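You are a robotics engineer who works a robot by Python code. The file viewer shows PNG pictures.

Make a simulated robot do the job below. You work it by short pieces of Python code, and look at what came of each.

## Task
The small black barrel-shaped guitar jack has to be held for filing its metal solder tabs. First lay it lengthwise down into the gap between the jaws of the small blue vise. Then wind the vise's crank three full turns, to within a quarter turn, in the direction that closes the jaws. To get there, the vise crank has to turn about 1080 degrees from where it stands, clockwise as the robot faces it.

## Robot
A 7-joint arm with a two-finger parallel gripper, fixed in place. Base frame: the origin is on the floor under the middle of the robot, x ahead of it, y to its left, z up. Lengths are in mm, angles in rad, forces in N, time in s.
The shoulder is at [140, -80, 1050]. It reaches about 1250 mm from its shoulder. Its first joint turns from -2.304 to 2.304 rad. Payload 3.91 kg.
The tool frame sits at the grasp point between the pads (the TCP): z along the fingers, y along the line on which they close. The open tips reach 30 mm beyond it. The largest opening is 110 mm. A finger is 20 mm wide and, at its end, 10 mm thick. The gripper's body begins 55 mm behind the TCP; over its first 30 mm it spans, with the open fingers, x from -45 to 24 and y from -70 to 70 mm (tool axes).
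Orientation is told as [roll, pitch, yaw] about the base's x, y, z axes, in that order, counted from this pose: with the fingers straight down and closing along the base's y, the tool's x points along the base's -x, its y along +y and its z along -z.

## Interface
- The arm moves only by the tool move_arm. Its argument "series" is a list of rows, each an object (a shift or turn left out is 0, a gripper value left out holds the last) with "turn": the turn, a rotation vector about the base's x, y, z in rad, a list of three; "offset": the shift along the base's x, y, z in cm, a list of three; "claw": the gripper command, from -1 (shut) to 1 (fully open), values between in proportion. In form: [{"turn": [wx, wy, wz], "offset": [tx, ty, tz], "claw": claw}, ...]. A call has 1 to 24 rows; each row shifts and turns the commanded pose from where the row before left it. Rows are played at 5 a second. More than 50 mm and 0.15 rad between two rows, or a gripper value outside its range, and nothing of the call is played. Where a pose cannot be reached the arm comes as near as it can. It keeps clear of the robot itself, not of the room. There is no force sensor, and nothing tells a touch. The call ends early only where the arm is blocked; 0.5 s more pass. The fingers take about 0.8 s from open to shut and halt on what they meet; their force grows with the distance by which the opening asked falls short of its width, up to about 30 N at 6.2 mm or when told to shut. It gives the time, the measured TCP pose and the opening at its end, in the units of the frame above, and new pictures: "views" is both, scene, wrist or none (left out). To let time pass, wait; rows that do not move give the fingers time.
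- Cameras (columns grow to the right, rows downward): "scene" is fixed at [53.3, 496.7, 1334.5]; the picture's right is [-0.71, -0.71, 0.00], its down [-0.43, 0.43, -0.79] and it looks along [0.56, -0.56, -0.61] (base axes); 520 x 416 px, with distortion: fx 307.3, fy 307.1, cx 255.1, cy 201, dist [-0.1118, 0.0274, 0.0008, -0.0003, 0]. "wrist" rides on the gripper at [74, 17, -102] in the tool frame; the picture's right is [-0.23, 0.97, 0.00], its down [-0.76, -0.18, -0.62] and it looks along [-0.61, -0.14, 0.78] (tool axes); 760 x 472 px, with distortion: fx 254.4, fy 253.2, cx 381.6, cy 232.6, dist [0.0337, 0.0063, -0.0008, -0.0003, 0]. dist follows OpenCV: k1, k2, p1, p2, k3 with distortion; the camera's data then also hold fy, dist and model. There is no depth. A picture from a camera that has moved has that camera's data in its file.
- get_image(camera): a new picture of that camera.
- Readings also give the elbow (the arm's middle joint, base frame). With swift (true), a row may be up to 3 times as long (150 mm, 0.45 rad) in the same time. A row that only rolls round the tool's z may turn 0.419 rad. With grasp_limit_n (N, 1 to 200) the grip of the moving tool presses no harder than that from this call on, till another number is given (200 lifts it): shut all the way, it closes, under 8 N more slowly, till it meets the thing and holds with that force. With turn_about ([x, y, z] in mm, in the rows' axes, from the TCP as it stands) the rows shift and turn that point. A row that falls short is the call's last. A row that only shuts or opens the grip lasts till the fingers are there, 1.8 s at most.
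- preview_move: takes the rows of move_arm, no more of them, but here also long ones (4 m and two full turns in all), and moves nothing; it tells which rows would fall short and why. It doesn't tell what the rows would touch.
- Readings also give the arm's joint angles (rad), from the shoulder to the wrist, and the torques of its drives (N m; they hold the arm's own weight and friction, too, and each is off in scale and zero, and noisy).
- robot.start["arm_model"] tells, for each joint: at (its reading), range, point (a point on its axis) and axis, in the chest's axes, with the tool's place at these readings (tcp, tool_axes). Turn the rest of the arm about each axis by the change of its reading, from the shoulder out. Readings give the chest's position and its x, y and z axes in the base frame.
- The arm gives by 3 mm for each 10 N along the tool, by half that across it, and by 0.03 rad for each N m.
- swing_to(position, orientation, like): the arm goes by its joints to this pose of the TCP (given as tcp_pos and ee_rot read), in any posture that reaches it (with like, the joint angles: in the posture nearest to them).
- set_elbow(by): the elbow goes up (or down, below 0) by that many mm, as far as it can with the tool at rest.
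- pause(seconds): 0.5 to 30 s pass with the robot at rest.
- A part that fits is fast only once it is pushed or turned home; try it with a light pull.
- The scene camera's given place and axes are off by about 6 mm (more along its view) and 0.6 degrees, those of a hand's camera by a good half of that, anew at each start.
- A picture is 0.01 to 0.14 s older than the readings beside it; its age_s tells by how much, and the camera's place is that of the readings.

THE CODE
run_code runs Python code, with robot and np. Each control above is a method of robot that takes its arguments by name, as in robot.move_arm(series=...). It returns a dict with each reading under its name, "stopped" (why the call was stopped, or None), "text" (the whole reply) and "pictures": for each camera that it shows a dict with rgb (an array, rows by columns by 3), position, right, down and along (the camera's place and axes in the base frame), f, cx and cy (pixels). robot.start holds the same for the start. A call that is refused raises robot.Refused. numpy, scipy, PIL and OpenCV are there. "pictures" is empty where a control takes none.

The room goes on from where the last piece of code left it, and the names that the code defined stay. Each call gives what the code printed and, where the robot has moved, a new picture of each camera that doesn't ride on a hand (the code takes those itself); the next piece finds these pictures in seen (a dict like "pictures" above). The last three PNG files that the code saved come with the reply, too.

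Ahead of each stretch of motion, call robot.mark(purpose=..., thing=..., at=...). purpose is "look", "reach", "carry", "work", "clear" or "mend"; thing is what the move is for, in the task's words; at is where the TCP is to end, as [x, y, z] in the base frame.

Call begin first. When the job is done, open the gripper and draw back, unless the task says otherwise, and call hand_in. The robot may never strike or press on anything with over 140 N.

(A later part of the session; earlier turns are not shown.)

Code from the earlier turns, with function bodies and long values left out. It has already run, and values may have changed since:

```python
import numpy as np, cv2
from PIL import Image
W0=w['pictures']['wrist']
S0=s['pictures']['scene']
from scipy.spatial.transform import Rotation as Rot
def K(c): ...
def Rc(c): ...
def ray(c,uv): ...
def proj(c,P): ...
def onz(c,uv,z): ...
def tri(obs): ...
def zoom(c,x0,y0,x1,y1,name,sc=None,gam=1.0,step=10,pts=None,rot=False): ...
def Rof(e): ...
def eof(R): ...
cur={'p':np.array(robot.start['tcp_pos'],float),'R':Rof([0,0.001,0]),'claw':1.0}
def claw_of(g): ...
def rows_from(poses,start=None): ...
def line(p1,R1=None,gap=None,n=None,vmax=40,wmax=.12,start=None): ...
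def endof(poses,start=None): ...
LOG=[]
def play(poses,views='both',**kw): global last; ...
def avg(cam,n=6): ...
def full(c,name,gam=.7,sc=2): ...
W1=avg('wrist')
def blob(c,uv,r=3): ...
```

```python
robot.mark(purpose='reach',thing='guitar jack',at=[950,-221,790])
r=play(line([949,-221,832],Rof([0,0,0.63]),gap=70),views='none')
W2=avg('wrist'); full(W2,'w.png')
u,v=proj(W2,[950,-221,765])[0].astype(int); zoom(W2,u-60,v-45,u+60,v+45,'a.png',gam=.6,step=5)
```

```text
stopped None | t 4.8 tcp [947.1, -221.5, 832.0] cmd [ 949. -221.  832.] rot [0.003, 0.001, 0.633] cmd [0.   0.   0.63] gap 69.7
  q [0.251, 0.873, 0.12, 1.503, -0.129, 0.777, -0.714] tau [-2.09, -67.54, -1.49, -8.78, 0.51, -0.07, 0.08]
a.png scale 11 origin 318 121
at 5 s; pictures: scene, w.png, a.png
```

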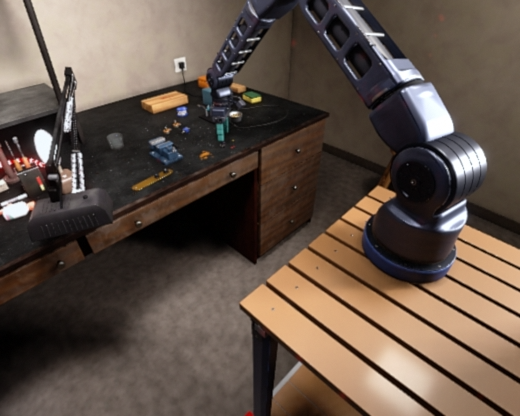

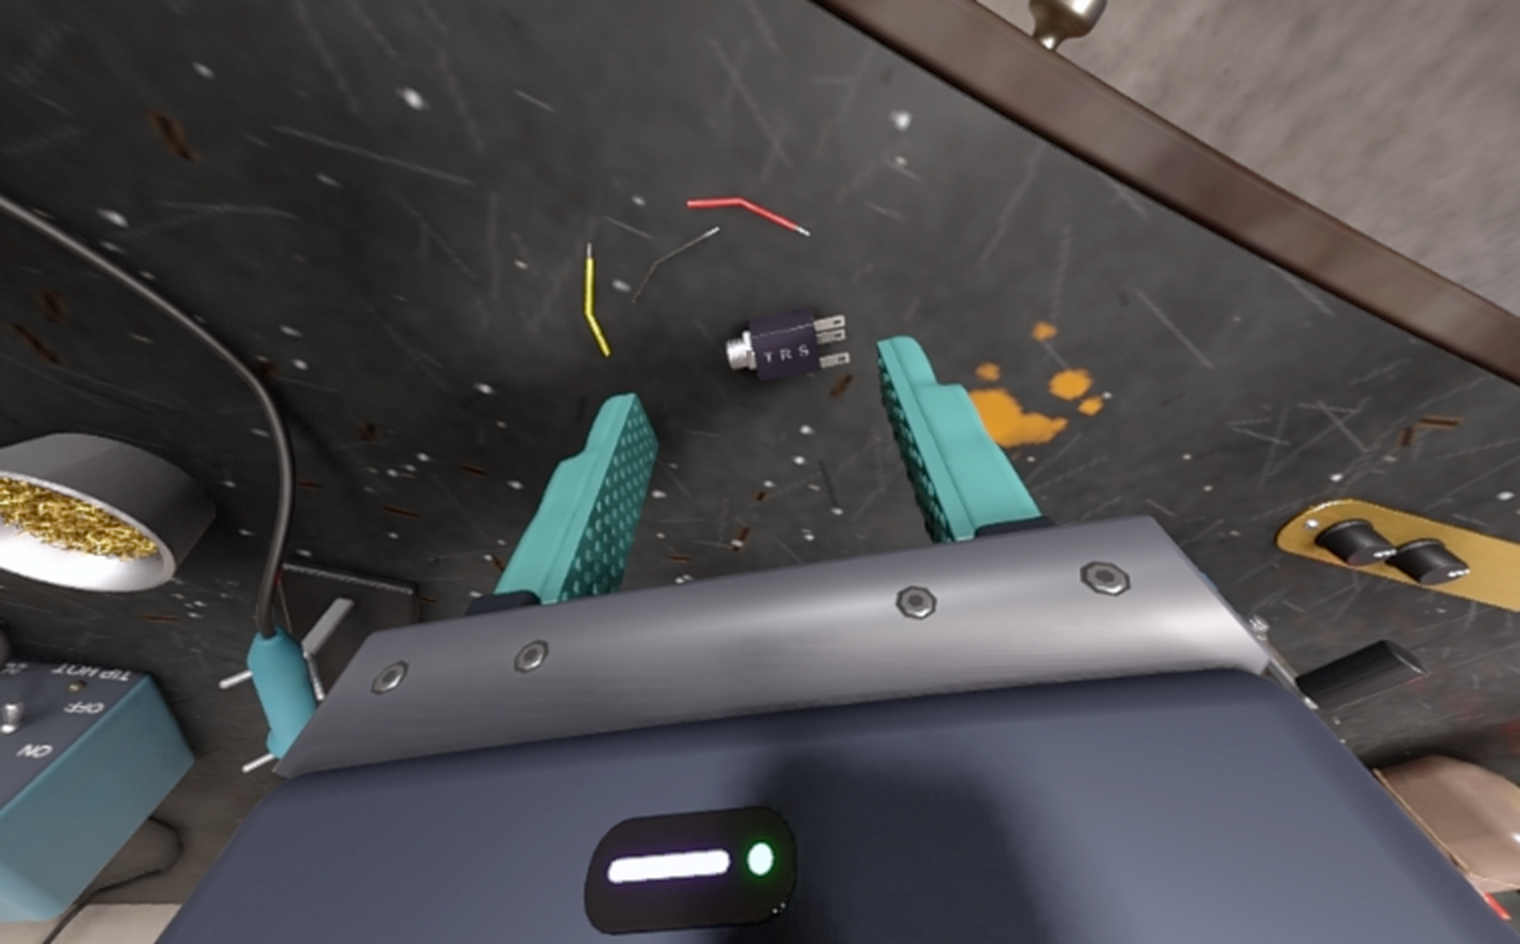

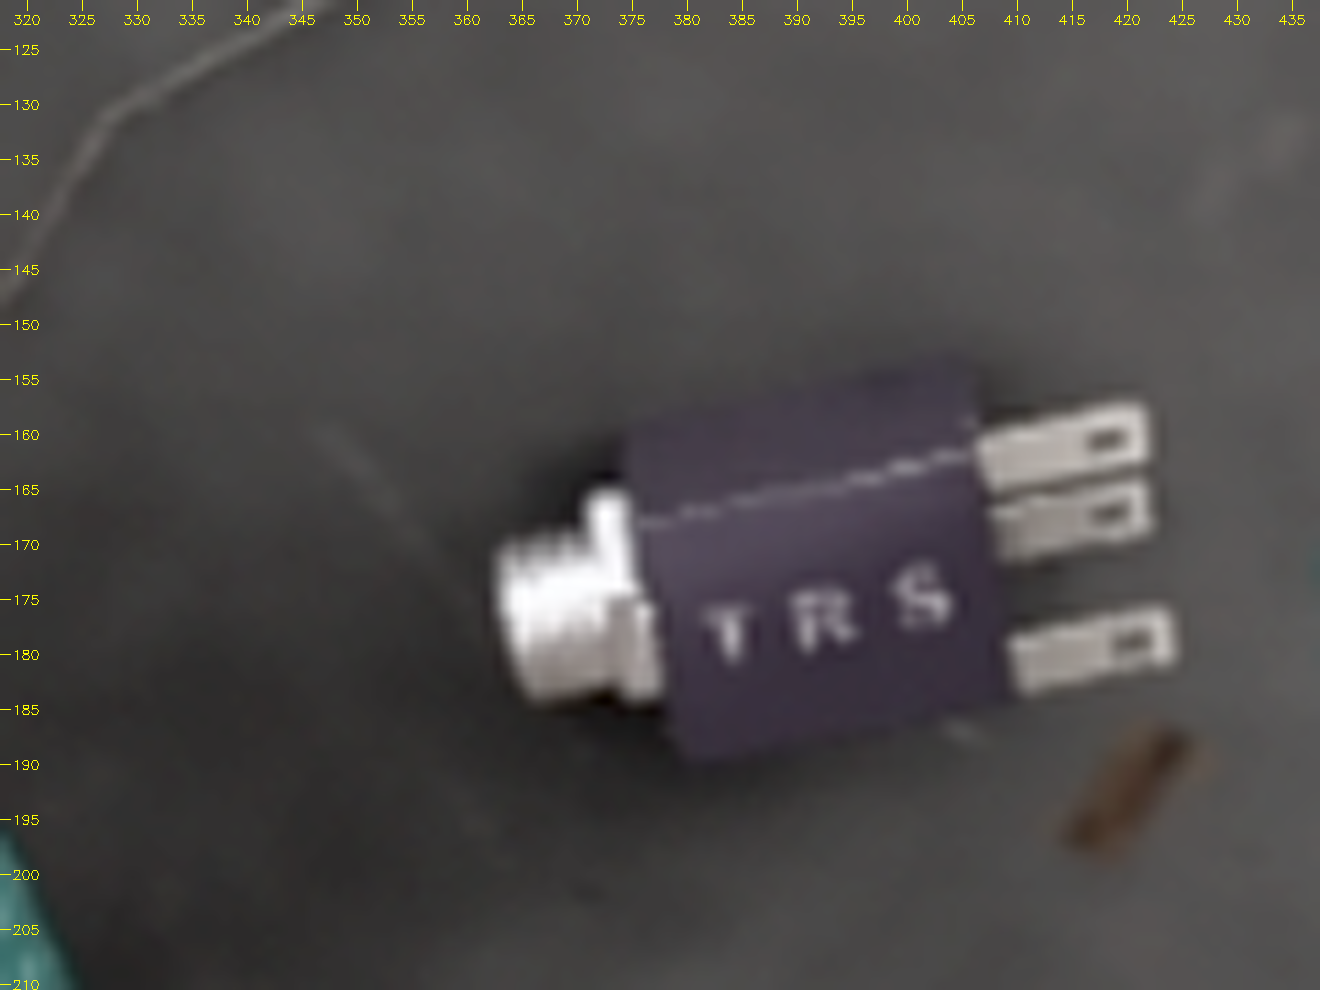

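```python
from scipy.optimize import least_squares
from scipy import ndimage as ndi
W0=dict(W0)
TP={}
W0['tcp']=(np.array(robot.start['tcp_pos']),Rof(robot.start['ee_rot']))
W1['tcp']=(np.array(LOG[0]['tcp_pos']),Rof(LOG[0]['ee_rot']))
W2['tcp']=(np.array(LOG[1]['tcp_pos']),Rof(LOG[1]['ee_rot']))
for c in (W0,W1,W2):
    p,R=c['tcp']; print((R.T@(c['position']-p)).round(2),(Rc(c)@R).round(4).tolist())
def ortho(c,z,x0=850,x1=1250,y0=-450,y1=250,s=1.5):
    xs=np.arange(x1,x0,-1/s); ys=np.arange(y1,y0,-1/s); X,Y=np.meshgrid(xs,ys,indexing='ij')
    P=np.stack([X,Y,np.full_like(X,z)],-1).reshape(-1,3); uv=proj(c,P).reshape(X.shape+(2,)).astype(np.float32)
    return cv2.remap(c['rgb'],uv[...,0],uv[...,1],cv2.INTER_CUBIC)
def specks(c):
    g=c['rgb'].astype(float).min(2); d=ndi.gaussian_filter(g,.8)-ndi.gaussian_filter(g,3); bg=ndi.median_filter(c['rgb'].max(2),11)
    m=(d==ndi.maximum_filter(d,7))&(d>9)&(bg<85); out=[]
    for v,u in zip(*np.nonzero(m)):
        if 6<u<753 and 6<v<465: out.append(blob(c,(u,v),1))
    return np.array(out)
for c in (W0,W1,W2):
    c['sp']=specks(c); c['spw']=np.array([onz(c,u,758) for u in c['sp']]); print(len(c['sp']))
def match(a,b,tol=5):
    out=[]
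    for i,P in enumerate(a['spw']):
        if not(860<P[0]<1300 and -600<P[1]<300): continue
        d=np.linalg.norm(b['spw']-P,axis=1); j=d.argmin()
        if d[j]<tol and np.sort(d)[1]>d[j]+3: out.append((i,j,P[:2].round(0),(b['spw'][j]-P)[:2].round(1)))
    return out
for a,b in ((W0,W1),(W1,W2),(W0,W2)):
    print('--')
    for m in match(a,b,7): print(m)
```

```text
[  74.1    16.1  -101.85] [[-0.2279, 0.9737, -0.0024], [-0.7595, -0.1793, -0.6253], [-0.6093, -0.1407, 0.7804]]
[  73.99   16.61 -101.93] [[-0.2263, 0.9741, 0.0019], [-0.7629, -0.176, -0.6221], [-0.6056, -0.1422, 0.7829]]
[  70.63   17.95 -103.88] [[-0.2271, 0.9739, 0.0002], [-0.7615, -0.1775, -0.6234], [-0.607, -0.1417, 0.7819]]
356
302
329
--
(135, np.int64(21), array([903., 222.]), array([-0.8,  0.6]))
(150, np.int64(53), array([898., 100.]), array([-0.5,  0.6]))
(151, np.int64(51), array([902., 118.]), array([-1.4,  0.6]))
(171, np.int64(83), array([879., -76.]), array([2.8, 3.2]))
(185, np.int64(96), array([916.,  31.]), array([-0.3,  0.2]))
(186, np.int64(93), array([954., 185.]), array([-1.1, -0.2]))
(187, np.int64(88), array([972., 264.]), array([-1.1, -0.2]))
(193, np.int64(103), array([958., 168.]), array([-0.7,  1.2]))
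(200, np.int64(110), array([ 876., -213.]), array([ 0.1, -0.4]))
(204, np.int64(109), array([945.,  61.]), array([-5.1,  3.3]))
(205, np.int64(115), array([ 885., -208.]), array([-0.1,  0.3]))
(210, np.int64(116), array([932., -36.]), array([-0.6,  0.7]))
(226, np.int64(126), array([ 913., -228.]), array([-0. , -0.6]))
(227, np.int64(125), array([ 885., -357.]), array([-0.5, -0.2]))
(235, np.int64(132), array([ 945., -149.]), array([ 0.9, -6.5]))
(237, np.int64(130), array([1005.,   95.]), array([ 0.1, -0.2]))
(241, np.int64(137), array([1017.,  107.]), array([ 0.2, -0.4]))
(242, np.int64(138), array([1027.,  149.]), array([-0.1, -0.2]))
(245, np.int64(145), array([976., -80.]), array([ 1.4, -0.5]))
(248, np.int64(147), array([1058.,  243.]), array([-1.7, -0.1]))
(249, np.int64(151), array([ 925., -337.]), array([ 0.5, -1.2]))
(250, np.int64(156), array([1077.,  281.]), array([-0.6, -0.8]))
(252, np.int64(157), array([1058.,  186.]), array([-1.3, -0.5]))
(255, np.int64(159), array([ 952., -286.]), array([-1.4, -1.3]))
(256, np.int64(162), array([ 902., -493.]), array([ 2.1, -3.9]))
(262, np.int64(170), array([ 916., -475.]), array([ 2.1, -3.4]))
(264, np.int64(172), array([ 942., -384.]), array([-0.1, -1.1]))
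(269, np.int64(184), array([ 929., -503.]), array([ 2.3, -3.6]))
(271, np.int64(188), array([1103.,  199.]), array([-0.3, -1.1]))
(274, np.int64(191), array([ 947., -476.]), array([ 1.7, -3. ]))
(275, np.int64(192), array([1045.,  -85.]), array([ 1.6, -1.7]))
(278, np.int64(195), array([1054.,  -73.]), array([ 0.4, -0.3]))
(281, np.int64(197), array([1038., -160.]), array([ 0.3, -0.2]))
(283, np.int64(202), array([1070.,  -75.]), array([ 0.5, -0.4]))
(285, np.int64(204), array([ 992., -414.]), array([ 1.9, -2. ]))
(288, np.int64(210), array([ 973., -502.]), array([3.3, 0.7]))
(293, np.int64(211), array([ 964., -551.]), array([ 1.6, -2.3]))
(294, np.int64(212), array([ 981., -486.]), array([-0.1, -5.2]))
(298, np.int64(216), array([1014., -375.]), array([ 1.6, -2. ]))
(300, np.int64(221), array([1001., -441.]), array([3.4, 1.6]))
(304, np.int64(225), array([1026., -373.]), array([ 2.7, -1.6]))
(309, np.int64(229), array([1026., -404.]), array([3.9, 1.4]))
(312, np.int64(233), array([1043., -392.]), array([ 0.1, -1.8]))
(321, np.int64(252), array([1048., -544.]), array([ 1.4, -1.8]))
(324, np.int64(254), array([1072., -510.]), array([ 2.1, -1.9]))
--
(35, np.int64(111), array([865.,  44.]), array([ 1.4, -6.4]))
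(61, np.int64(67), array([867., -59.]), array([-0.2, -2.3]))
(66, np.int64(64), array([866., -69.]), array([ 0.8, -2.2]))
(67, np.int64(59), array([865., -79.]), array([ 1.6, -4. ]))
(68, np.int64(180), array([911., 109.]), array([ 3.1, -0.7]))
(70, np.int64(180), array([912., 102.]), array([2.1, 6.5]))
(74, np.int64(141), array([902.,  39.]), array([ 2.4, -5. ]))
(79, np.int64(118), array([897.,   3.]), array([-1., -5.]))
(81, np.int64(116), array([894., -11.]), array([4. , 1.7]))
(102, np.int64(130), array([912., -10.]), array([ 3. , -4.4]))
(115, np.int64(24), array([ 885., -208.]), array([1.2, 6.7]))
(126, np.int64(43), array([ 913., -229.]), array([2. , 2.3]))
(127, np.int64(34), array([ 913., -237.]), array([ 1.8, -1.9]))
(128, np.int64(32), array([ 918., -260.]), array([2.9, 4.4]))
(131, np.int64(32), array([ 924., -254.]), array([-3. , -1.9]))
(134, np.int64(30), array([ 925., -276.]), array([2.3, 5.5]))
(144, np.int64(85), array([ 943., -211.]), array([1. , 4.2]))
(151, np.int64(12), array([ 926., -338.]), array([2.2, 4.7]))
(153, np.int64(91), array([ 953., -225.]), array([2.5, 1.6]))
(171, np.int64(62), array([ 959., -307.]), array([2.9, 4.5]))
(172, np.int64(7), array([ 942., -385.]), array([2.6, 3.5]))
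(177, np.int64(27), array([ 957., -361.]), array([2.5, 4.2]))
(182, np.int64(166), array([1008., -172.]), array([3.9, 5.7]))
(201, np.int64(112), array([1013., -314.]), array([4.1, 4.3]))
(204, np.int64(40), array([ 994., -416.]), array([3.7, 2.9]))
(213, np.int64(125), array([1028., -306.]), array([3.9, 4.3]))
(216, np.int64(87), array([1015., -377.]), array([4. , 3.2]))
(225, np.int64(109), array([1028., -375.]), array([4.3, 3.3]))
(233, np.int64(99), array([1043., -393.]), array([-6. , -2.2]))
(235, np.int64(92), array([1039., -421.]), array([4.2, 3.4]))
(238, np.int64(113), array([1052., -392.]), array([-0.4,  5.6]))
(247, np.int64(129), array([1075., -395.]), array([-1.1,  5.5]))
--
(153, np.int64(67), array([861., -59.]), array([ 5.6, -2.4]))
(184, np.int64(96), array([893., -76.]), array([2.3, 4.5]))
(190, np.int64(83), array([895., -86.]), array([-2.1, -0.2]))
(195, np.int64(74), array([897., -97.]), array([-6.2,  3. ]))
(209, np.int64(114), array([922., -77.]), array([ 1.8, -5.2]))
(214, np.int64(108), array([ 916., -108.]), array([ 2.8, -0.4]))
(217, np.int64(98), array([ 920., -121.]), array([-3.8,  2.7]))
(226, np.int64(43), array([ 913., -228.]), array([1.9, 1.6]))
(228, np.int64(31), array([ 913., -246.]), array([2.4, 3.6]))
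(233, np.int64(32), array([ 915., -253.]), array([ 6.3, -2.2]))
(249, np.int64(12), array([ 925., -337.]), array([2.6, 3.5]))
(264, np.int64(7), array([ 942., -384.]), array([2.5, 2.4]))
(285, np.int64(40), array([ 992., -414.]), array([5.6, 0.9]))
(298, np.int64(87), array([1014., -375.]), array([5.6, 1.2]))
at 5 s; pictures: none, as the robot has not moved
```

```python
RCT=np.array([[-0.2271, 0.9739, 0.0002], [-0.7615, -0.1775, -0.6234], [-0.607, -0.1417, 0.7819]])
def toolcam(c):
    d=dict(c); d['position']=np.array([74,17,-102.]); d['right'],d['down'],d['along']=RCT; return d
def fpts(g):
    return [[x,s*(g/2+dy),z] for s in (-1,1) for x in (-10,10) for z,dy in ((30,0),(20,0),(10,0),(0,0),(-10,0),(-20,0),(-30,0),(30,10))]
T2=toolcam(W2)
zoom(W2,240,185,350,310,'a.png',gam=.7,pts=proj(T2,fpts(70)))
zoom(W2,420,155,530,280,'b.png',gam=.7,pts=proj(T2,fpts(70)))
r=robot.pause(seconds=0.5); print(r['text']); c=robot.get_image(camera='wrist')['pictures']['wrist']; print(c['position'],W2['position'])
```

```text
a.png scale 8 origin 240 185
b.png scale 8 origin 420 155
t: 5.3
tcp_pos: [947.1, -221.5, 831.6]
ee_rot: [0.002, 0.001, 0.632]
finger_gap: 69.7
joint angles: [0.251, 0.873, 0.119, 1.503, -0.129, 0.775, -0.714]
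joint torques: [-1.98, -68.03, -1.13, -8.53, 0.51, -0.11, 0.17]
elbow: [569.7, -185.2, 1363.7]
chest position: [140.6, -0.4, 1048.2]
chest axes: [[1.0, -0.0002, -0.0001], [0.0002, 1.0, 0.0001], [0.0001, -0.0001, 1.0]]
[ 879.7 -248.8  935.6] [ 879.8 -249.   936. ]
at 5 s; pictures: scene, a.png, b.png
```

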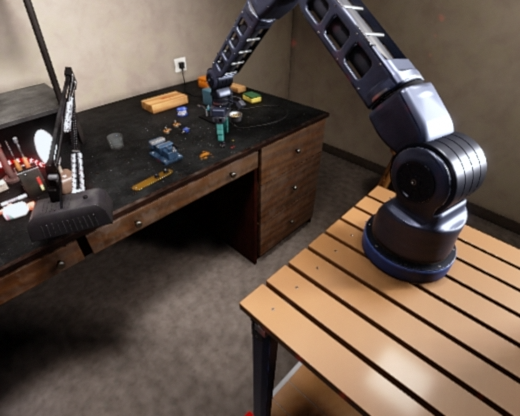

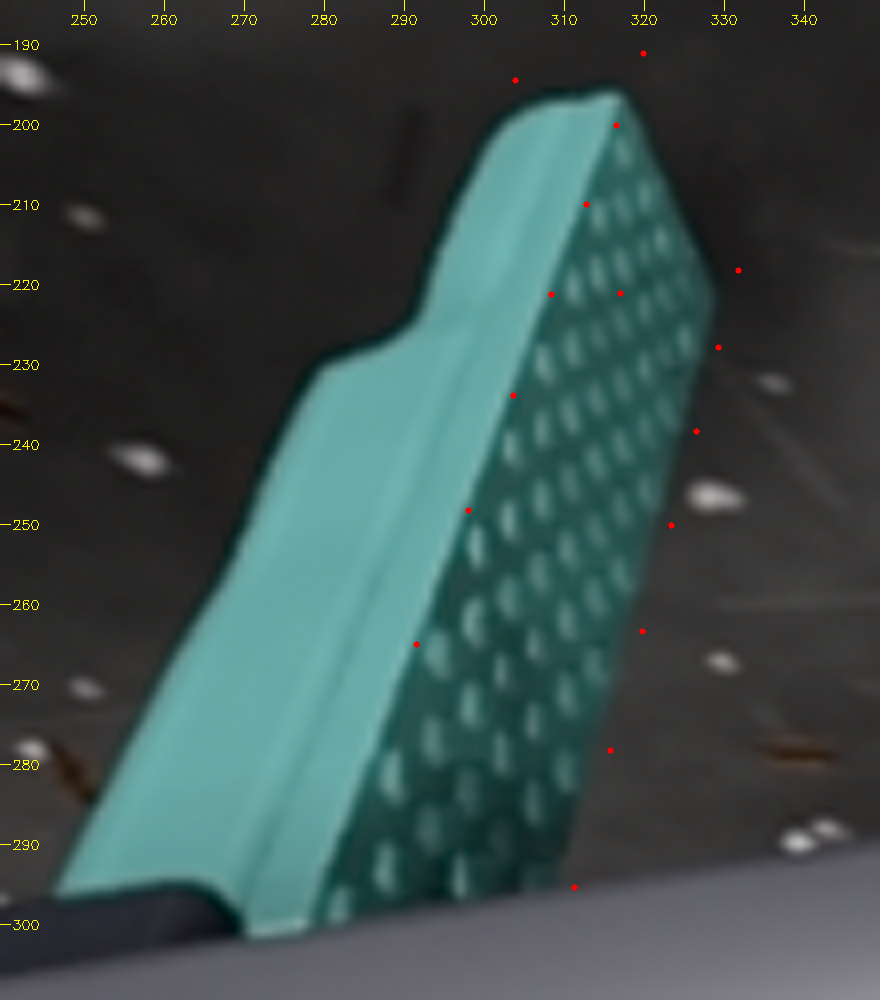

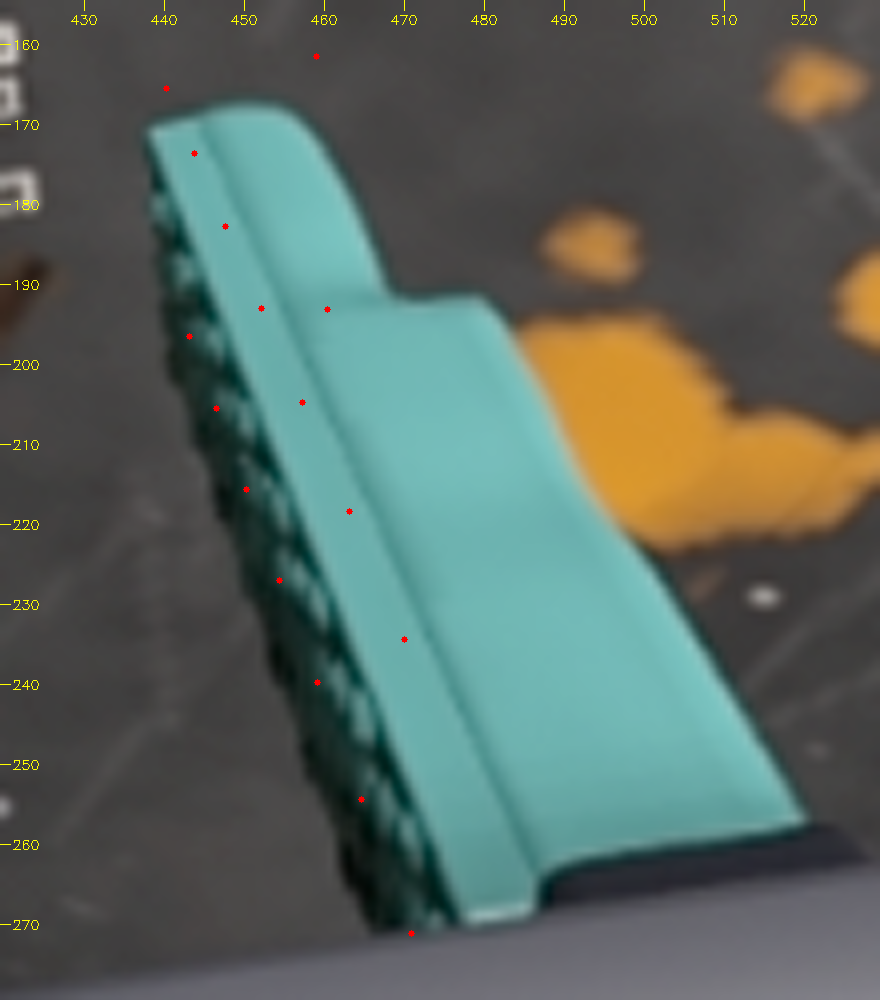

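```python
zoom(W0,250,190,320,260,'a1.png',sc=9,step=5); zoom(W0,460,150,530,220,'a2.png',sc=9,step=5)
zoom(W1,275,185,345,255,'a3.png',sc=9,step=5); zoom(W1,430,155,500,225,'a4.png',sc=9,step=5)
def mosaic(names,out,cols=2):
    ims=[np.array(Image.open(n)) for n in names]; h=max(i.shape[0] for i in ims); w=max(i.shape[1] for i in ims)
    rows=-(-len(ims)//cols); M=np.zeros((h*rows,w*cols,3),np.uint8)
    for k,i in enumerate(ims): M[k//cols*h:k//cols*h+i.shape[0],k%cols*w:k%cols*w+i.shape[1]]=i
    import os
    for n in names: os.remove(n)
    Image.fromarray(M).save(out)
mosaic(['a1.png','a2.png','a3.png','a4.png'],'a.png')
Image.fromarray(np.vstack([((ortho(c,758,850,1150,-450,150,2)/255.)**.6*255).astype(np.uint8) for c in (W1,W2)])).save('b.png')
```

```text
a1.png scale 9 origin 250 190
a2.png scale 9 origin 460 150
a3.png scale 9 origin 275 185
a4.png scale 9 origin 430 155
at 5 s; pictures: a.png, b.png
```

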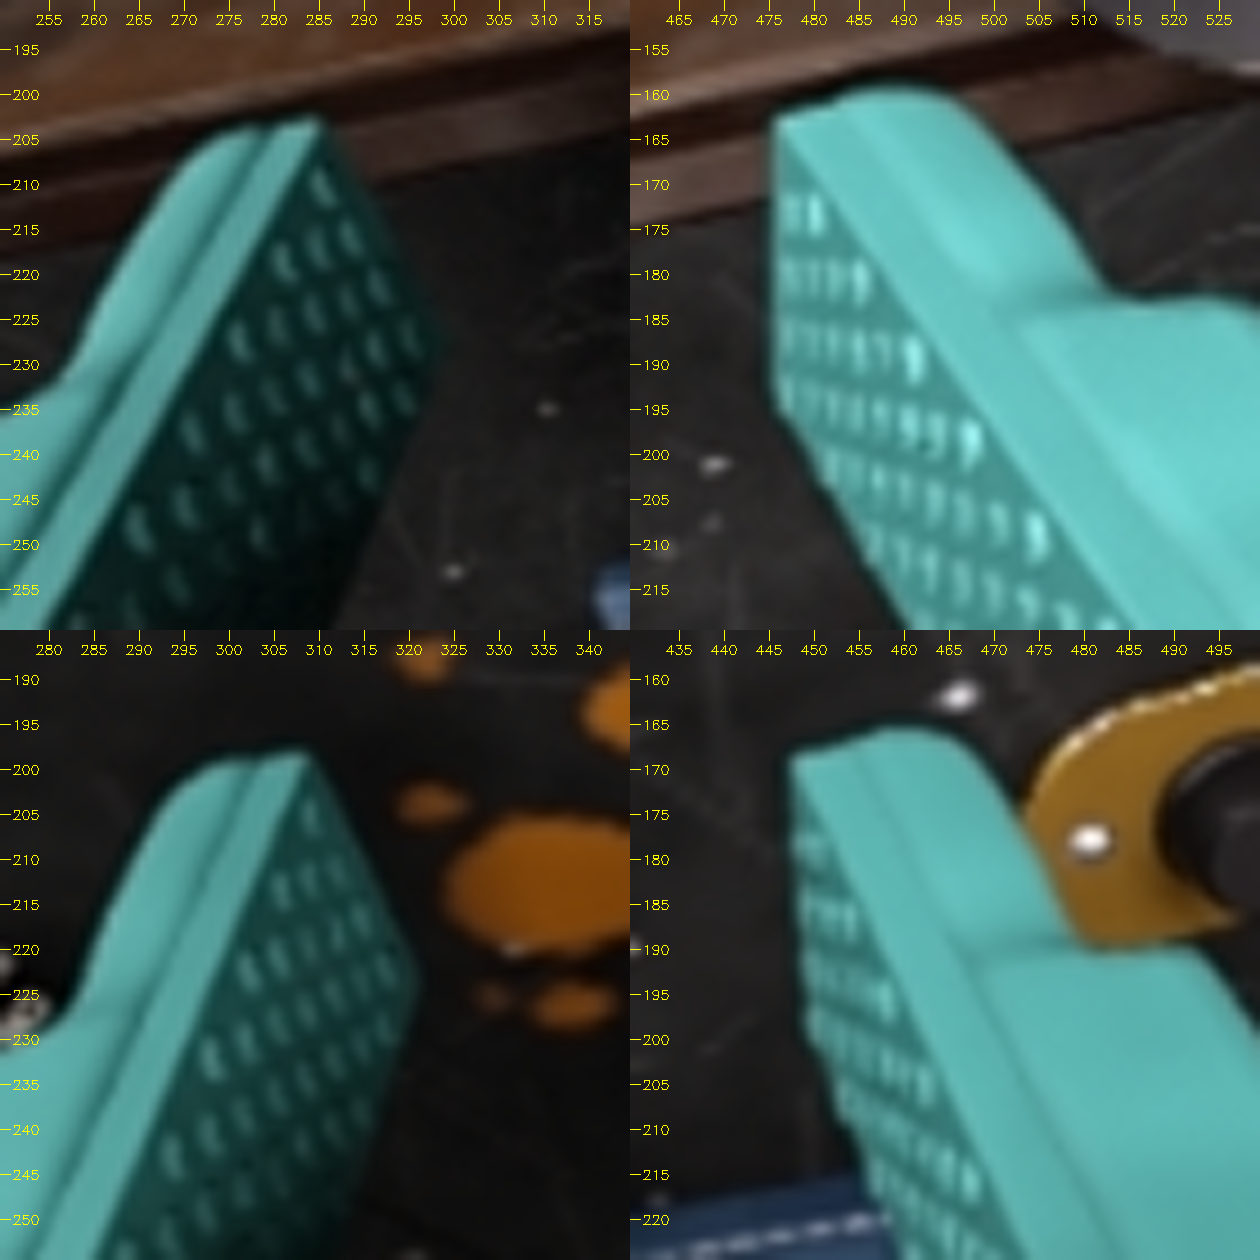

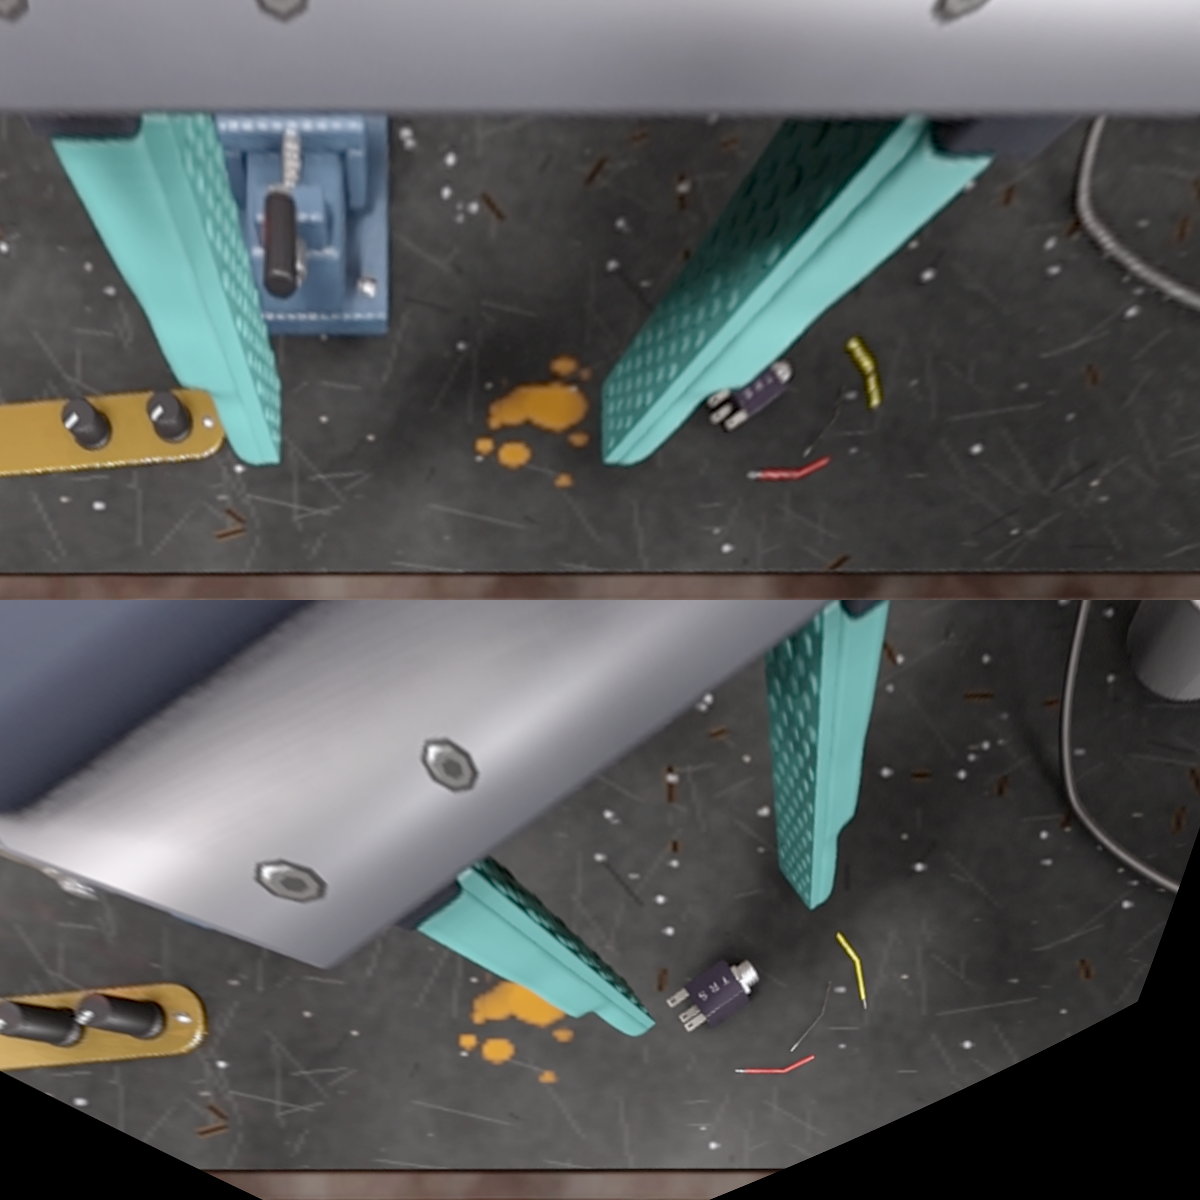

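```python
def mk(c,r,cmdp,cmdR):
    c['tcp']=(np.array(r['tcp_pos'],float),Rof(r['ee_rot'])); c['cmd']=(np.array(cmdp,float),cmdR.copy()); return c
W0['cmd']=(W0['tcp'][0],W0['tcp'][1]); W1['cmd']=(np.array([860,-50,920.]),Rof([0,0,0])); W2['cmd']=(np.array([949,-221,832.]),Rof([0,0,.63]))
u_,_,v_=np.linalg.svd(RCT); RCT=u_@v_
T0=np.array([74,17,-102.])
def prior(c):
    Rcam=RCT.T@Rc(c); Rcam=Rcam.T   # tool axes from camera data
    pcam=np.array(c['position'])-Rcam@T0
    p=(c['tcp'][0]+c['cmd'][0]*1.0+pcam)/3
    R=Rot.from_matrix(np.array([c['tcp'][1],Rcam,c['cmd'][1]])).mean(weights=[1,1,.5]).as_matrix()
    return p,R
def camof(c,p,R,m):
    d=dict(c); d['position']=p+R@(T0+m[:3]); M=RCT@Rot.from_rotvec(m[3:6]).as_matrix().T@R.T
    d['right'],d['down'],d['along']=M; return d
FING=[(110,-1,1,(285.2,202.6)),(110,-1,-1,(298.5,228)),(110,1,1,(475.7,162.7)),(110,1,-1,(475.5,194.5)),
      (80,-1,1,(308.9,197.9)),(80,-1,-1,(321,223.5)),(80,1,1,(447.3,168.8)),(80,1,-1,(449.2,199)),
      (70,-1,1,(317.3,195.9)),(70,-1,-1,(329,221.7)),(70,1,1,(438,170.6)),(70,1,-1,(440.6,201))]
EDGE=[(70,-1,1,(278.5,300)),(70,-1,-1,(309,294)),(70,1,1,(477,269.5)),(70,1,-1,(465.5,270.5)),(110,-1,1,(255.5,259)),(110,1,1,(515.5,219)),(110,1,-1,(489.5,219)),(80,-1,1,(285,254)),(80,1,1,(470.5,224))]
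def fproj(c,P):
    X=(np.atleast_2d(P)-c['position'])@np.array([c['right'],c['down'],c['along']]).T
    x=X[:,0]/X[:,2];y=X[:,1]/X[:,2];r2=x*x+y*y;k1,k2,p1,p2,_=c['dist'];f=1+k1*r2+k2*r2*r2
    return np.stack([c['f']*(x*f+2*p1*x*y+p2*(r2+2*x*x))+c['cx'],c['fy']*(y*f+p1*(r2+2*y*y)+2*p2*x*y)+c['cy']],1)
def bundle(cams,tracks,x0=None):
    n=len(cams); pri=[prior(c) for c in cams]
    rays=[[ (k,uv,cv2.undistortPoints(np.array([[uv]],float),K(cams[k]),np.array(cams[k]['dist'],float))[0,0]) for k,uv in t] for t in tracks]
    ti=np.array([i for i,t in enumerate(rays) for _ in t]); ci=np.array([k for t in rays for k,_,_ in t]); nn=np.array([[q[0],q[1],1] for t in rays for _,_,q in t]); UV=np.array([uv for t in rays for _,uv,_ in t])
    def unpack(x):
        m=x[:6]; cs=[]
        for i,c in enumerate(cams):
            d=x[10+6*i:16+6*i]; p=pri[i][0]+d[:3]; R=Rot.from_rotvec(d[3:]).as_matrix()@pri[i][1]
            k=camof(c,p,R,m); k['pose']=(p,R); cs.append(k)
        return m,cs
    def res(x,info=False):
        m,cs=unpack(x); z,hw,tz,go=x[6:10]
        o=np.array([c['position'] for c in cs])[ci]; Ms=np.array([[c['right'],c['down'],c['along']] for c in cs])[ci]
        d=np.einsum('nij,ni->nj',Ms,nn); s=(z-o[:,2])/d[:,2]; P=o+d*s[:,None]; w=1/s**2
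        Pm=np.stack([np.bincount(ti,P[:,j]*w)/np.bincount(ti,w) for j in range(3)],1)[ti]
        e=np.zeros((len(ti),2))
        for k,c in enumerate(cs):
            if (ci==k).any(): e[ci==k]=fproj(c,Pm[ci==k])-UV[ci==k]
        er=e.ravel()/.35; er=np.sign(er)*np.sqrt(2*np.log1p(er**2/2))
        T=camof(cams[0],np.zeros(3),np.eye(3),m); f=[]
        for g,sy,sx,uv in FING: f+=list((fproj(T,[sx*hw,sy*(g/2+go),tz])[0]-uv)/.6)
        for g,sy,sx,uv in EDGE:
            q=fproj(T,np.array([[sx*hw,sy*(g/2+go),zz] for zz in np.linspace(-45,10,56)])); j=np.clip(np.linalg.norm(q-uv,axis=1).argmin(),0,54); t=q[j+1]-q[j]; t/=np.linalg.norm(t); v=uv-q[j]; f.append((t[0]*v[1]-t[1]*v[0])/.6)
        pr=[*(m[:3]/2.5),*(m[3:]/.005),(hw-10)/.5,(tz-30)/1.,go/.5]
        for i in range(n): d=x[10+6*i:16+6*i]; pr+=[*(d[:3]/.9),*(d[3:]/.002)]
        if info: return e,np.array(f)*.6
        return np.concatenate([er,f,pr])
    x=np.zeros(10+6*n); x[6:10]=[758,10,30,0]
    if x0 is not None: x[:len(x0)]=x0
    sol=least_squares(res,x,x_scale=np.array([1,1,1,.002,.002,.002,1,1,1,1]+[1,1,1,.002,.002,.002]*n))
    m,cs=unpack(sol.x); e,f=res(sol.x,True); sd=np.sqrt(np.diag(np.linalg.inv(sol.jac.T@sol.jac)))
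    print('mount',m.round(4),'z,hw,tz,go',sol.x[6:10].round(2),'sd',sd[:10].round(3),'n',len(tracks),'med',np.median(np.abs(e)).round(2),'fing rms',f.std().round(2))
    return sol.x,cs
def tracks_of(cs,z,tol):
    pw=[np.array([onz(c,u,z) for u in c['sp']]) for c in cs]; tr=[]
    for a in range(len(cs)):
        for b in range(a+1,len(cs)):
            for i,P in enumerate(pw[a]):
                if not(870<P[0]<1200 and -520<P[1]<280): continue
                d=np.linalg.norm(pw[b]-P,axis=1); j=d.argmin()
                if d[j]<tol and np.sort(d)[1]>d[j]+2 and np.linalg.norm(pw[a]-pw[b][j],axis=1).argmin()==i: tr.append([(a,cs[a]['sp'][i]),(b,cs[b]['sp'][j])])
    return tr
cams=[W0,W1,W2]
X,cs=bundle(cams,tracks_of(cams,758,7))
for tol in (4,2.5): X,cs=bundle(cams,tracks_of(cs,X[6],tol),X)
for c in cs: print(c['pose'][0].round(1),eof(c['pose'][1]).round(4))
```

```text
mount [ 2.3114e+00  1.5626e+00  2.1604e+00 -3.1000e-03 -6.5000e-03 -1.2000e-03] z,hw,tz,go [756.66   9.68  29.66   0.  ] sd [5.200e-01 2.680e-01 1.153e+00 1.000e-03 2.000e-03 2.000e-03 1.406e+00
 1.160e-01 9.350e-01 2.600e-01] n 87 med 0.19 fing rms 0.52
mount [ 2.2886e+00  1.3059e+00  2.1069e+00 -4.8000e-03 -6.2000e-03 -2.1000e-03] z,hw,tz,go [ 7.5806e+02  9.6700e+00  2.9660e+01 -2.0000e-02] sd [5.120e-01 2.640e-01 1.152e+00 1.000e-03 2.000e-03 2.000e-03 1.397e+00
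 1.150e-01 9.350e-01 2.600e-01] n 79 med 0.12 fing rms 0.54
mount [ 2.4511e+00  1.3176e+00  2.1583e+00 -4.8000e-03 -7.3000e-03 -2.1000e-03] z,hw,tz,go [7.5848e+02 9.6900e+00 2.9660e+01 1.0000e-02] sd [5.130e-01 2.640e-01 1.152e+00 1.000e-03 2.000e-03 2.000e-03 1.398e+00
 1.150e-01 9.350e-01 2.600e-01] n 71 med 0.1 fing rms 0.53
[ 704.4  173.3 1079.5] [-0.0004  0.0001 -0.0011]
[860.7 -49.  918.1] [ 0.0024 -0.0017 -0.0016]
[ 948.7 -220.5  833.2] [0.0084 0.     0.6336]
at 5 s; pictures: none, as the robot has not moved
```

```python
np.set_printoptions(suppress=True,precision=3,linewidth=160)
C0,C1,C2=cs
A=lambda *a: np.array(a,float)
for n,a,b in [('tab1 hole',(267.3,221),(418.2,160.3)),('tab2 hole',(273.8,222),(418.3,167.2)),('tab3 hole',(277.8,226.7),(420.5,178.8)),('S',(267,230.6),(401.4,175)),('R',(264.8,233.8),(392.3,176.7)),('T',(262.2,236.2),(384,177.8))]:
    print(n,tri([(C1,A(*a)),(C2,A(*b))]))
for z in (766,768,770):
  print(z)
  for n,uv in [('nose tip mid',(363.8,177.3)),('nose near',(362.6,170.5)),('nose far',(366,184.3)),('body near nose',(374.2,159.3)),('body near tab',(405.7,152.6)),('body far nose',(379.5,190)),('body far tab',(410,184.5)),('line0',(376.5,168.2)),('line1',(405.5,161.8)),('t1',(421.8,159.8)),('t2',(422,166.5)),('t3',(424.3,178.3))]:
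    print('  ',n,onz(C2,uv,z).round(1))
print('handle end',tri([(C0,A(319.5,262.5)),(C1,A(451.6,230.5)),(C2,A(703.5,329.5))]))
zoom(W2,600,280,740,380,'a.png',gam=.6,step=10)
```

```text
tab1 hole (array([ 928.766, -200.616,  773.116]), [array([-0.1, -0.1]), array([-0. ,  0.2])])
tab2 hole (array([ 934.446, -196.834,  768.863]), [array([-0. , -0.1]), array([-0. ,  0.1])])
tab3 hole (array([ 939.657, -192.834,  773.108]), [array([0. , 0.1]), array([ 0. , -0.2])])
S (array([ 941.178, -206.864,  775.04 ]), [array([0.1, 0.2]), array([ 0.1, -0.5])])
R (array([ 944.91 , -211.921,  775.011]), [array([0.1, 0.1]), array([ 0. , -0.2])])
T (array([ 947.689, -216.82 ,  775.115]), [array([0.1, 0.2]), array([ 0.1, -0.4])])
766
   nose tip mid [ 957.3 -228.2  766. ]
   nose near [ 952.8 -230.8  766. ]
   nose far [ 961.9 -224.8  766. ]
   body near nose [ 942.  -226.4  766. ]
   body near tab [ 929.5 -208.7  766. ]
   body far nose [ 962.4 -213.8  766. ]
   body far tab [ 949.6 -195.1  766. ]
   line0 [ 947.4 -222.5  766. ]
   line1 [ 935.3 -205.9  766. ]
   t1 [ 929.7 -196.3  766. ]
   t2 [ 933.9 -193.8  766. ]
   t3 [ 941.2 -187.8  766. ]
768
   nose tip mid [ 956.4 -228.5  768. ]
   nose near [ 951.9 -231.1  768. ]
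   nose far [ 960.9 -225.1  768. ]
   body near nose [ 941.2 -226.7  768. ]
   body near tab [ 928.8 -209.2  768. ]
   body far nose [ 961.4 -214.3  768. ]
   body far tab [ 948.7 -195.7  768. ]
   line0 [ 946.5 -222.9  768. ]
   line1 [ 934.6 -206.5  768. ]
   t1 [ 929. -197.  768.]
   t2 [ 933.2 -194.5  768. ]
   t3 [ 940.4 -188.6  768. ]
770
   nose tip mid [ 955.4 -228.8  770. ]
   nose near [ 951.  -231.3  770. ]
   nose far [ 959.9 -225.4  770. ]
   body near nose [ 940.5 -227.   770. ]
   body near tab [ 928.2 -209.8  770. ]
   body far nose [ 960.4 -214.7  770. ]
   body far tab [ 947.8 -196.4  770. ]
   line0 [ 945.7 -223.2  770. ]
   line1 [ 933.9 -207.   770. ]
   t1 [ 928.4 -197.6  770. ]
   t2 [ 932.5 -195.2  770. ]
   t3 [ 939.6 -189.4  770. ]
handle end (array([938.875,   0.496, 839.595]), [array([-0.4, -0.2]), array([1.1, 1.1]), array([-0.8, -1.2])])
a.png scale 10 origin 600 280
at 5 s; pictures: a.png
```

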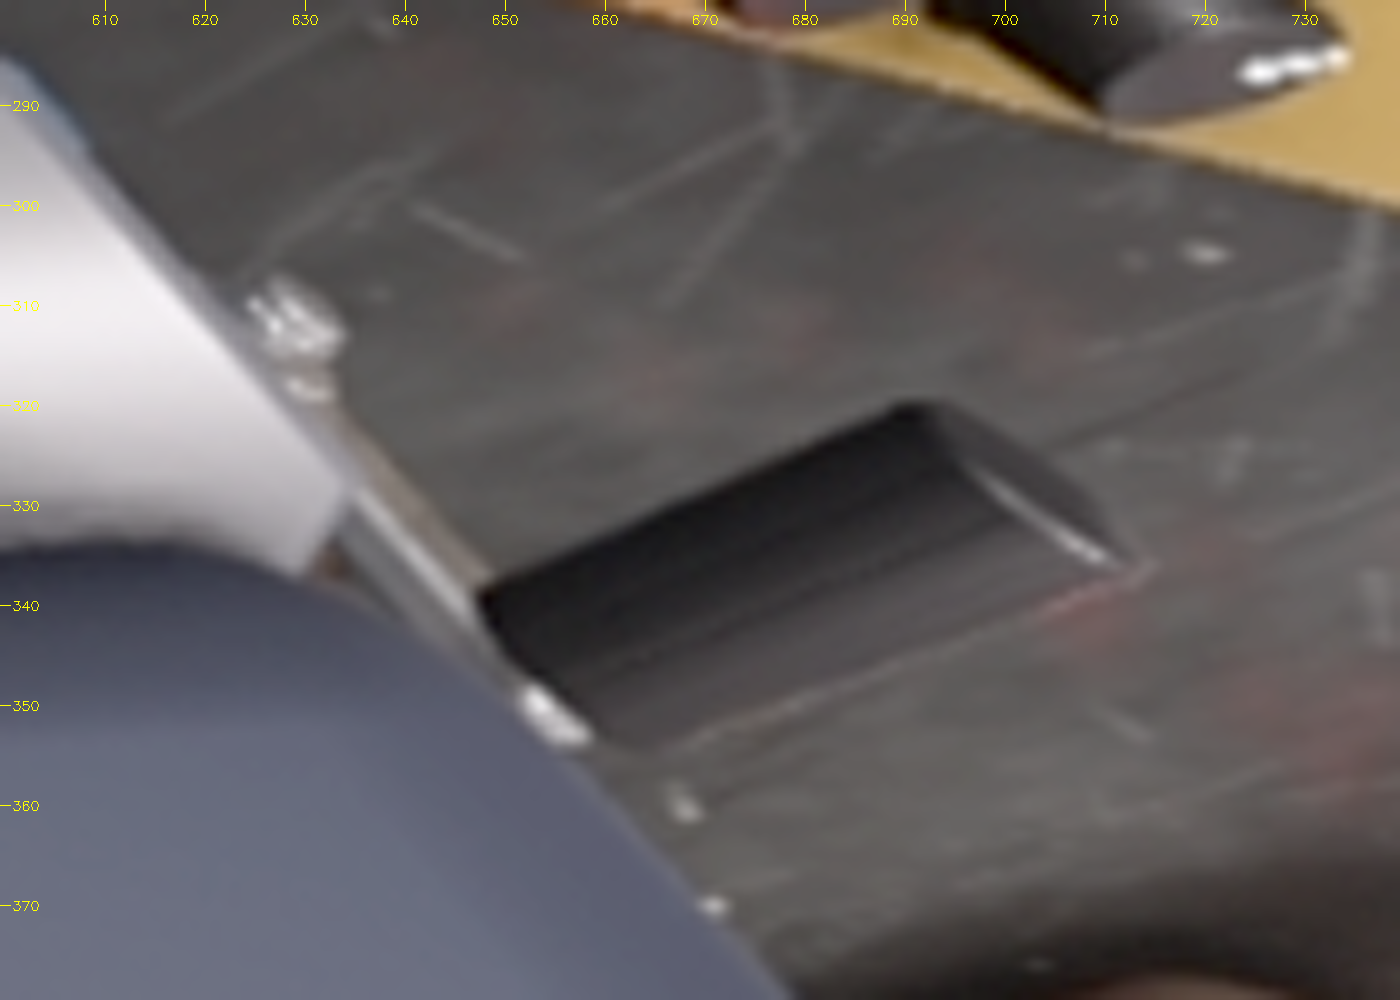

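```python
robot.mark(purpose='reach',thing='guitar jack',at=[945,-212,791])
Rg=Rof([0,0,0.612])
pa=np.array([945,-212,791.]); p0=cur['p'].copy(); ps=[]
for a,b in [(.3,.1),(.7,.32),(.95,.6),(1,.85),(1,1)]:
    ps.append((np.array([p0[0]+(pa[0]-p0[0])*a,p0[1]+(pa[1]-p0[1])*a,p0[2]+(pa[2]-p0[2])*b]),Rof([0,0,.63-.018*a]),claw_of(70-12*a)))
r=play(ps,views='none')
def shot(r=None,n=6):
    c=avg('wrist',n); mk(c,r or last,cur['p'],cur['R']); c['sp']=specks(c); return c
W3=shot(); cams.append(W3)
p,R=prior(W3); C3=camof(W3,p,R,X[:6])
X,cs=bundle(cams,tracks_of(cs+[C3],X[6],4),X); C0,C1,C2,C3=cs
print(C3['pose'][0],eof(C3['pose'][1]))
zoom(W3,300,150,470,270,'a.png',gam=.6)
```

```text
stopped None | t 6.8 tcp [944.1, -213.0, 790.2] cmd [ 945. -212.  791.] rot [0.002, 0.003, 0.612] cmd [0.    0.    0.612] gap 58.8
  q [0.234, 0.918, 0.108, 1.513, -0.129, 0.719, -0.681] tau [-1.72, -67.44, -1.98, -9.01, 0.47, -0.08, 0.18]
mount [ 2.49   1.715  2.136 -0.002 -0.007 -0.001] z,hw,tz,go [759.02   9.7   29.65   0.06] sd [0.488 0.251 1.149 0.001 0.001 0.002 1.283 0.115 0.935 0.259] n 193 med 0.12 fing rms 0.52
[ 945.038 -211.842  791.075] [0.002 0.003 0.61 ]
a.png scale 8 origin 300 150
at 7 s; pictures: scene, a.png
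```

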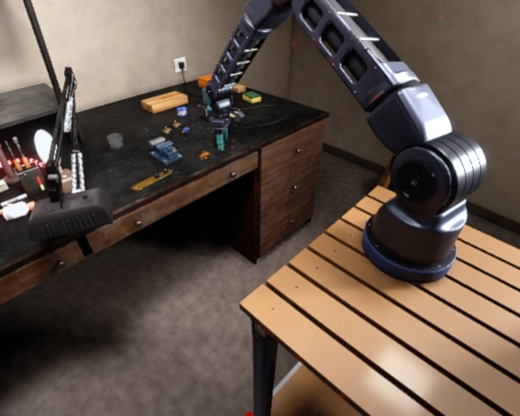

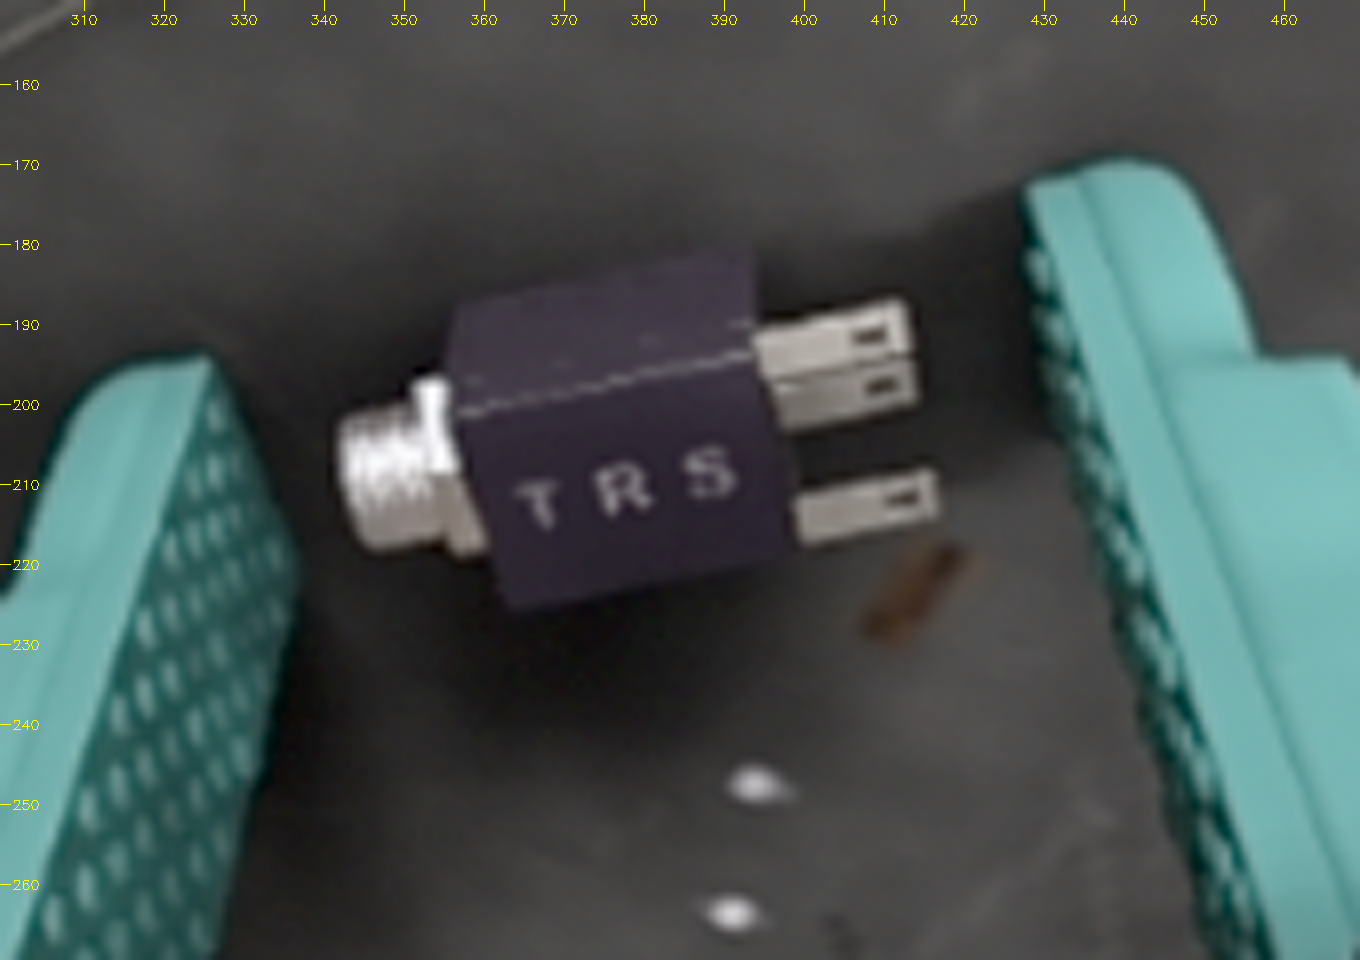

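```python
p3,R3=C3['pose']
for n,a,b,c in [('tab1 hole',(267.3,221),(418.2,160.3),(408.3,191.3)),('tab2 hole',(273.8,222),(418.3,167.2),(409.7,197.5)),('tab3 hole',(277.8,226.7),(420.5,178.8),(412.3,211.7)),('S',(267,230.6),(401.4,175),(388.3,208.7)),('T',(262.2,236.2),(384,177.8),(366.8,212.2))]:
    P,e=tri([(C1,A(*a)),(C2,A(*b)),(C3,A(*c))]); print(n,P,R3.T@(P-p3),e)
for n,uv in [('near nose',(357,201.2)),('near tab',(393.5,193.8)),('far nose',(363,225.8)),('far tab',(398.3,218.8))]: print(n,R3.T@(onz(C3,uv,775.5)-p3))
robot.mark(purpose='reach',thing='guitar jack',at=[945,-212,791])
r=play([(cur['p'],cur['R'],-1.0)],views='none',grasp_limit_n=10)
W4=shot(); zoom(W4,300,150,470,270,'a.png',gam=.6)
```

```text
tab1 hole [ 928.842 -201.677  772.814] [ 7.397 17.582 18.309] [array([-0.1, -0.1]), array([-0.1,  0.1]), array([0. , 0.2])]
tab2 hole [ 934.437 -197.867  768.493] [ 0.616 17.492 22.611] [array([-0.1, -0.2]), array([ 0.1, -0.1]), array([-0.2,  0.6])]
tab3 hole [ 939.793 -193.907  772.728] [-6.031 17.674 18.357] [array([0., 0.]), array([-0. , -0.2]), array([0.1, 0.2])]
S [ 941.306 -207.885  774.94 ] [ 0.745  5.356 16.145] [array([0.1, 0.3]), array([ 0. , -0.4]), array([ 0.1, -0.3])]
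T [ 947.811 -217.891  775.009] [ 1.149 -6.572 16.058] [array([0.1, 0.2]), array([-0.1, -0.3]), array([ 0.2, -0.1])]
near nose [ 9.41  -9.818 15.586]
near tab [ 9.395  9.895 15.617]
far nose [ -7.148 -11.185  15.537]
far tab [-6.923  9.343 15.57 ]
stopped None | t 8.5 tcp [944.7, -212.0, 789.8] cmd [ 945. -212.  791.] rot [0.002, 0.003, 0.612] cmd [0.    0.    0.612] gap 40.3
  q [0.232, 0.918, 0.106, 1.515, -0.129, 0.717, -0.681] tau [-2.7, -67.1, -1.06, -8.43, 0.53, -0.02, 0.11]
a.png scale 8 origin 300 150
at 9 s; pictures: scene, a.png
```

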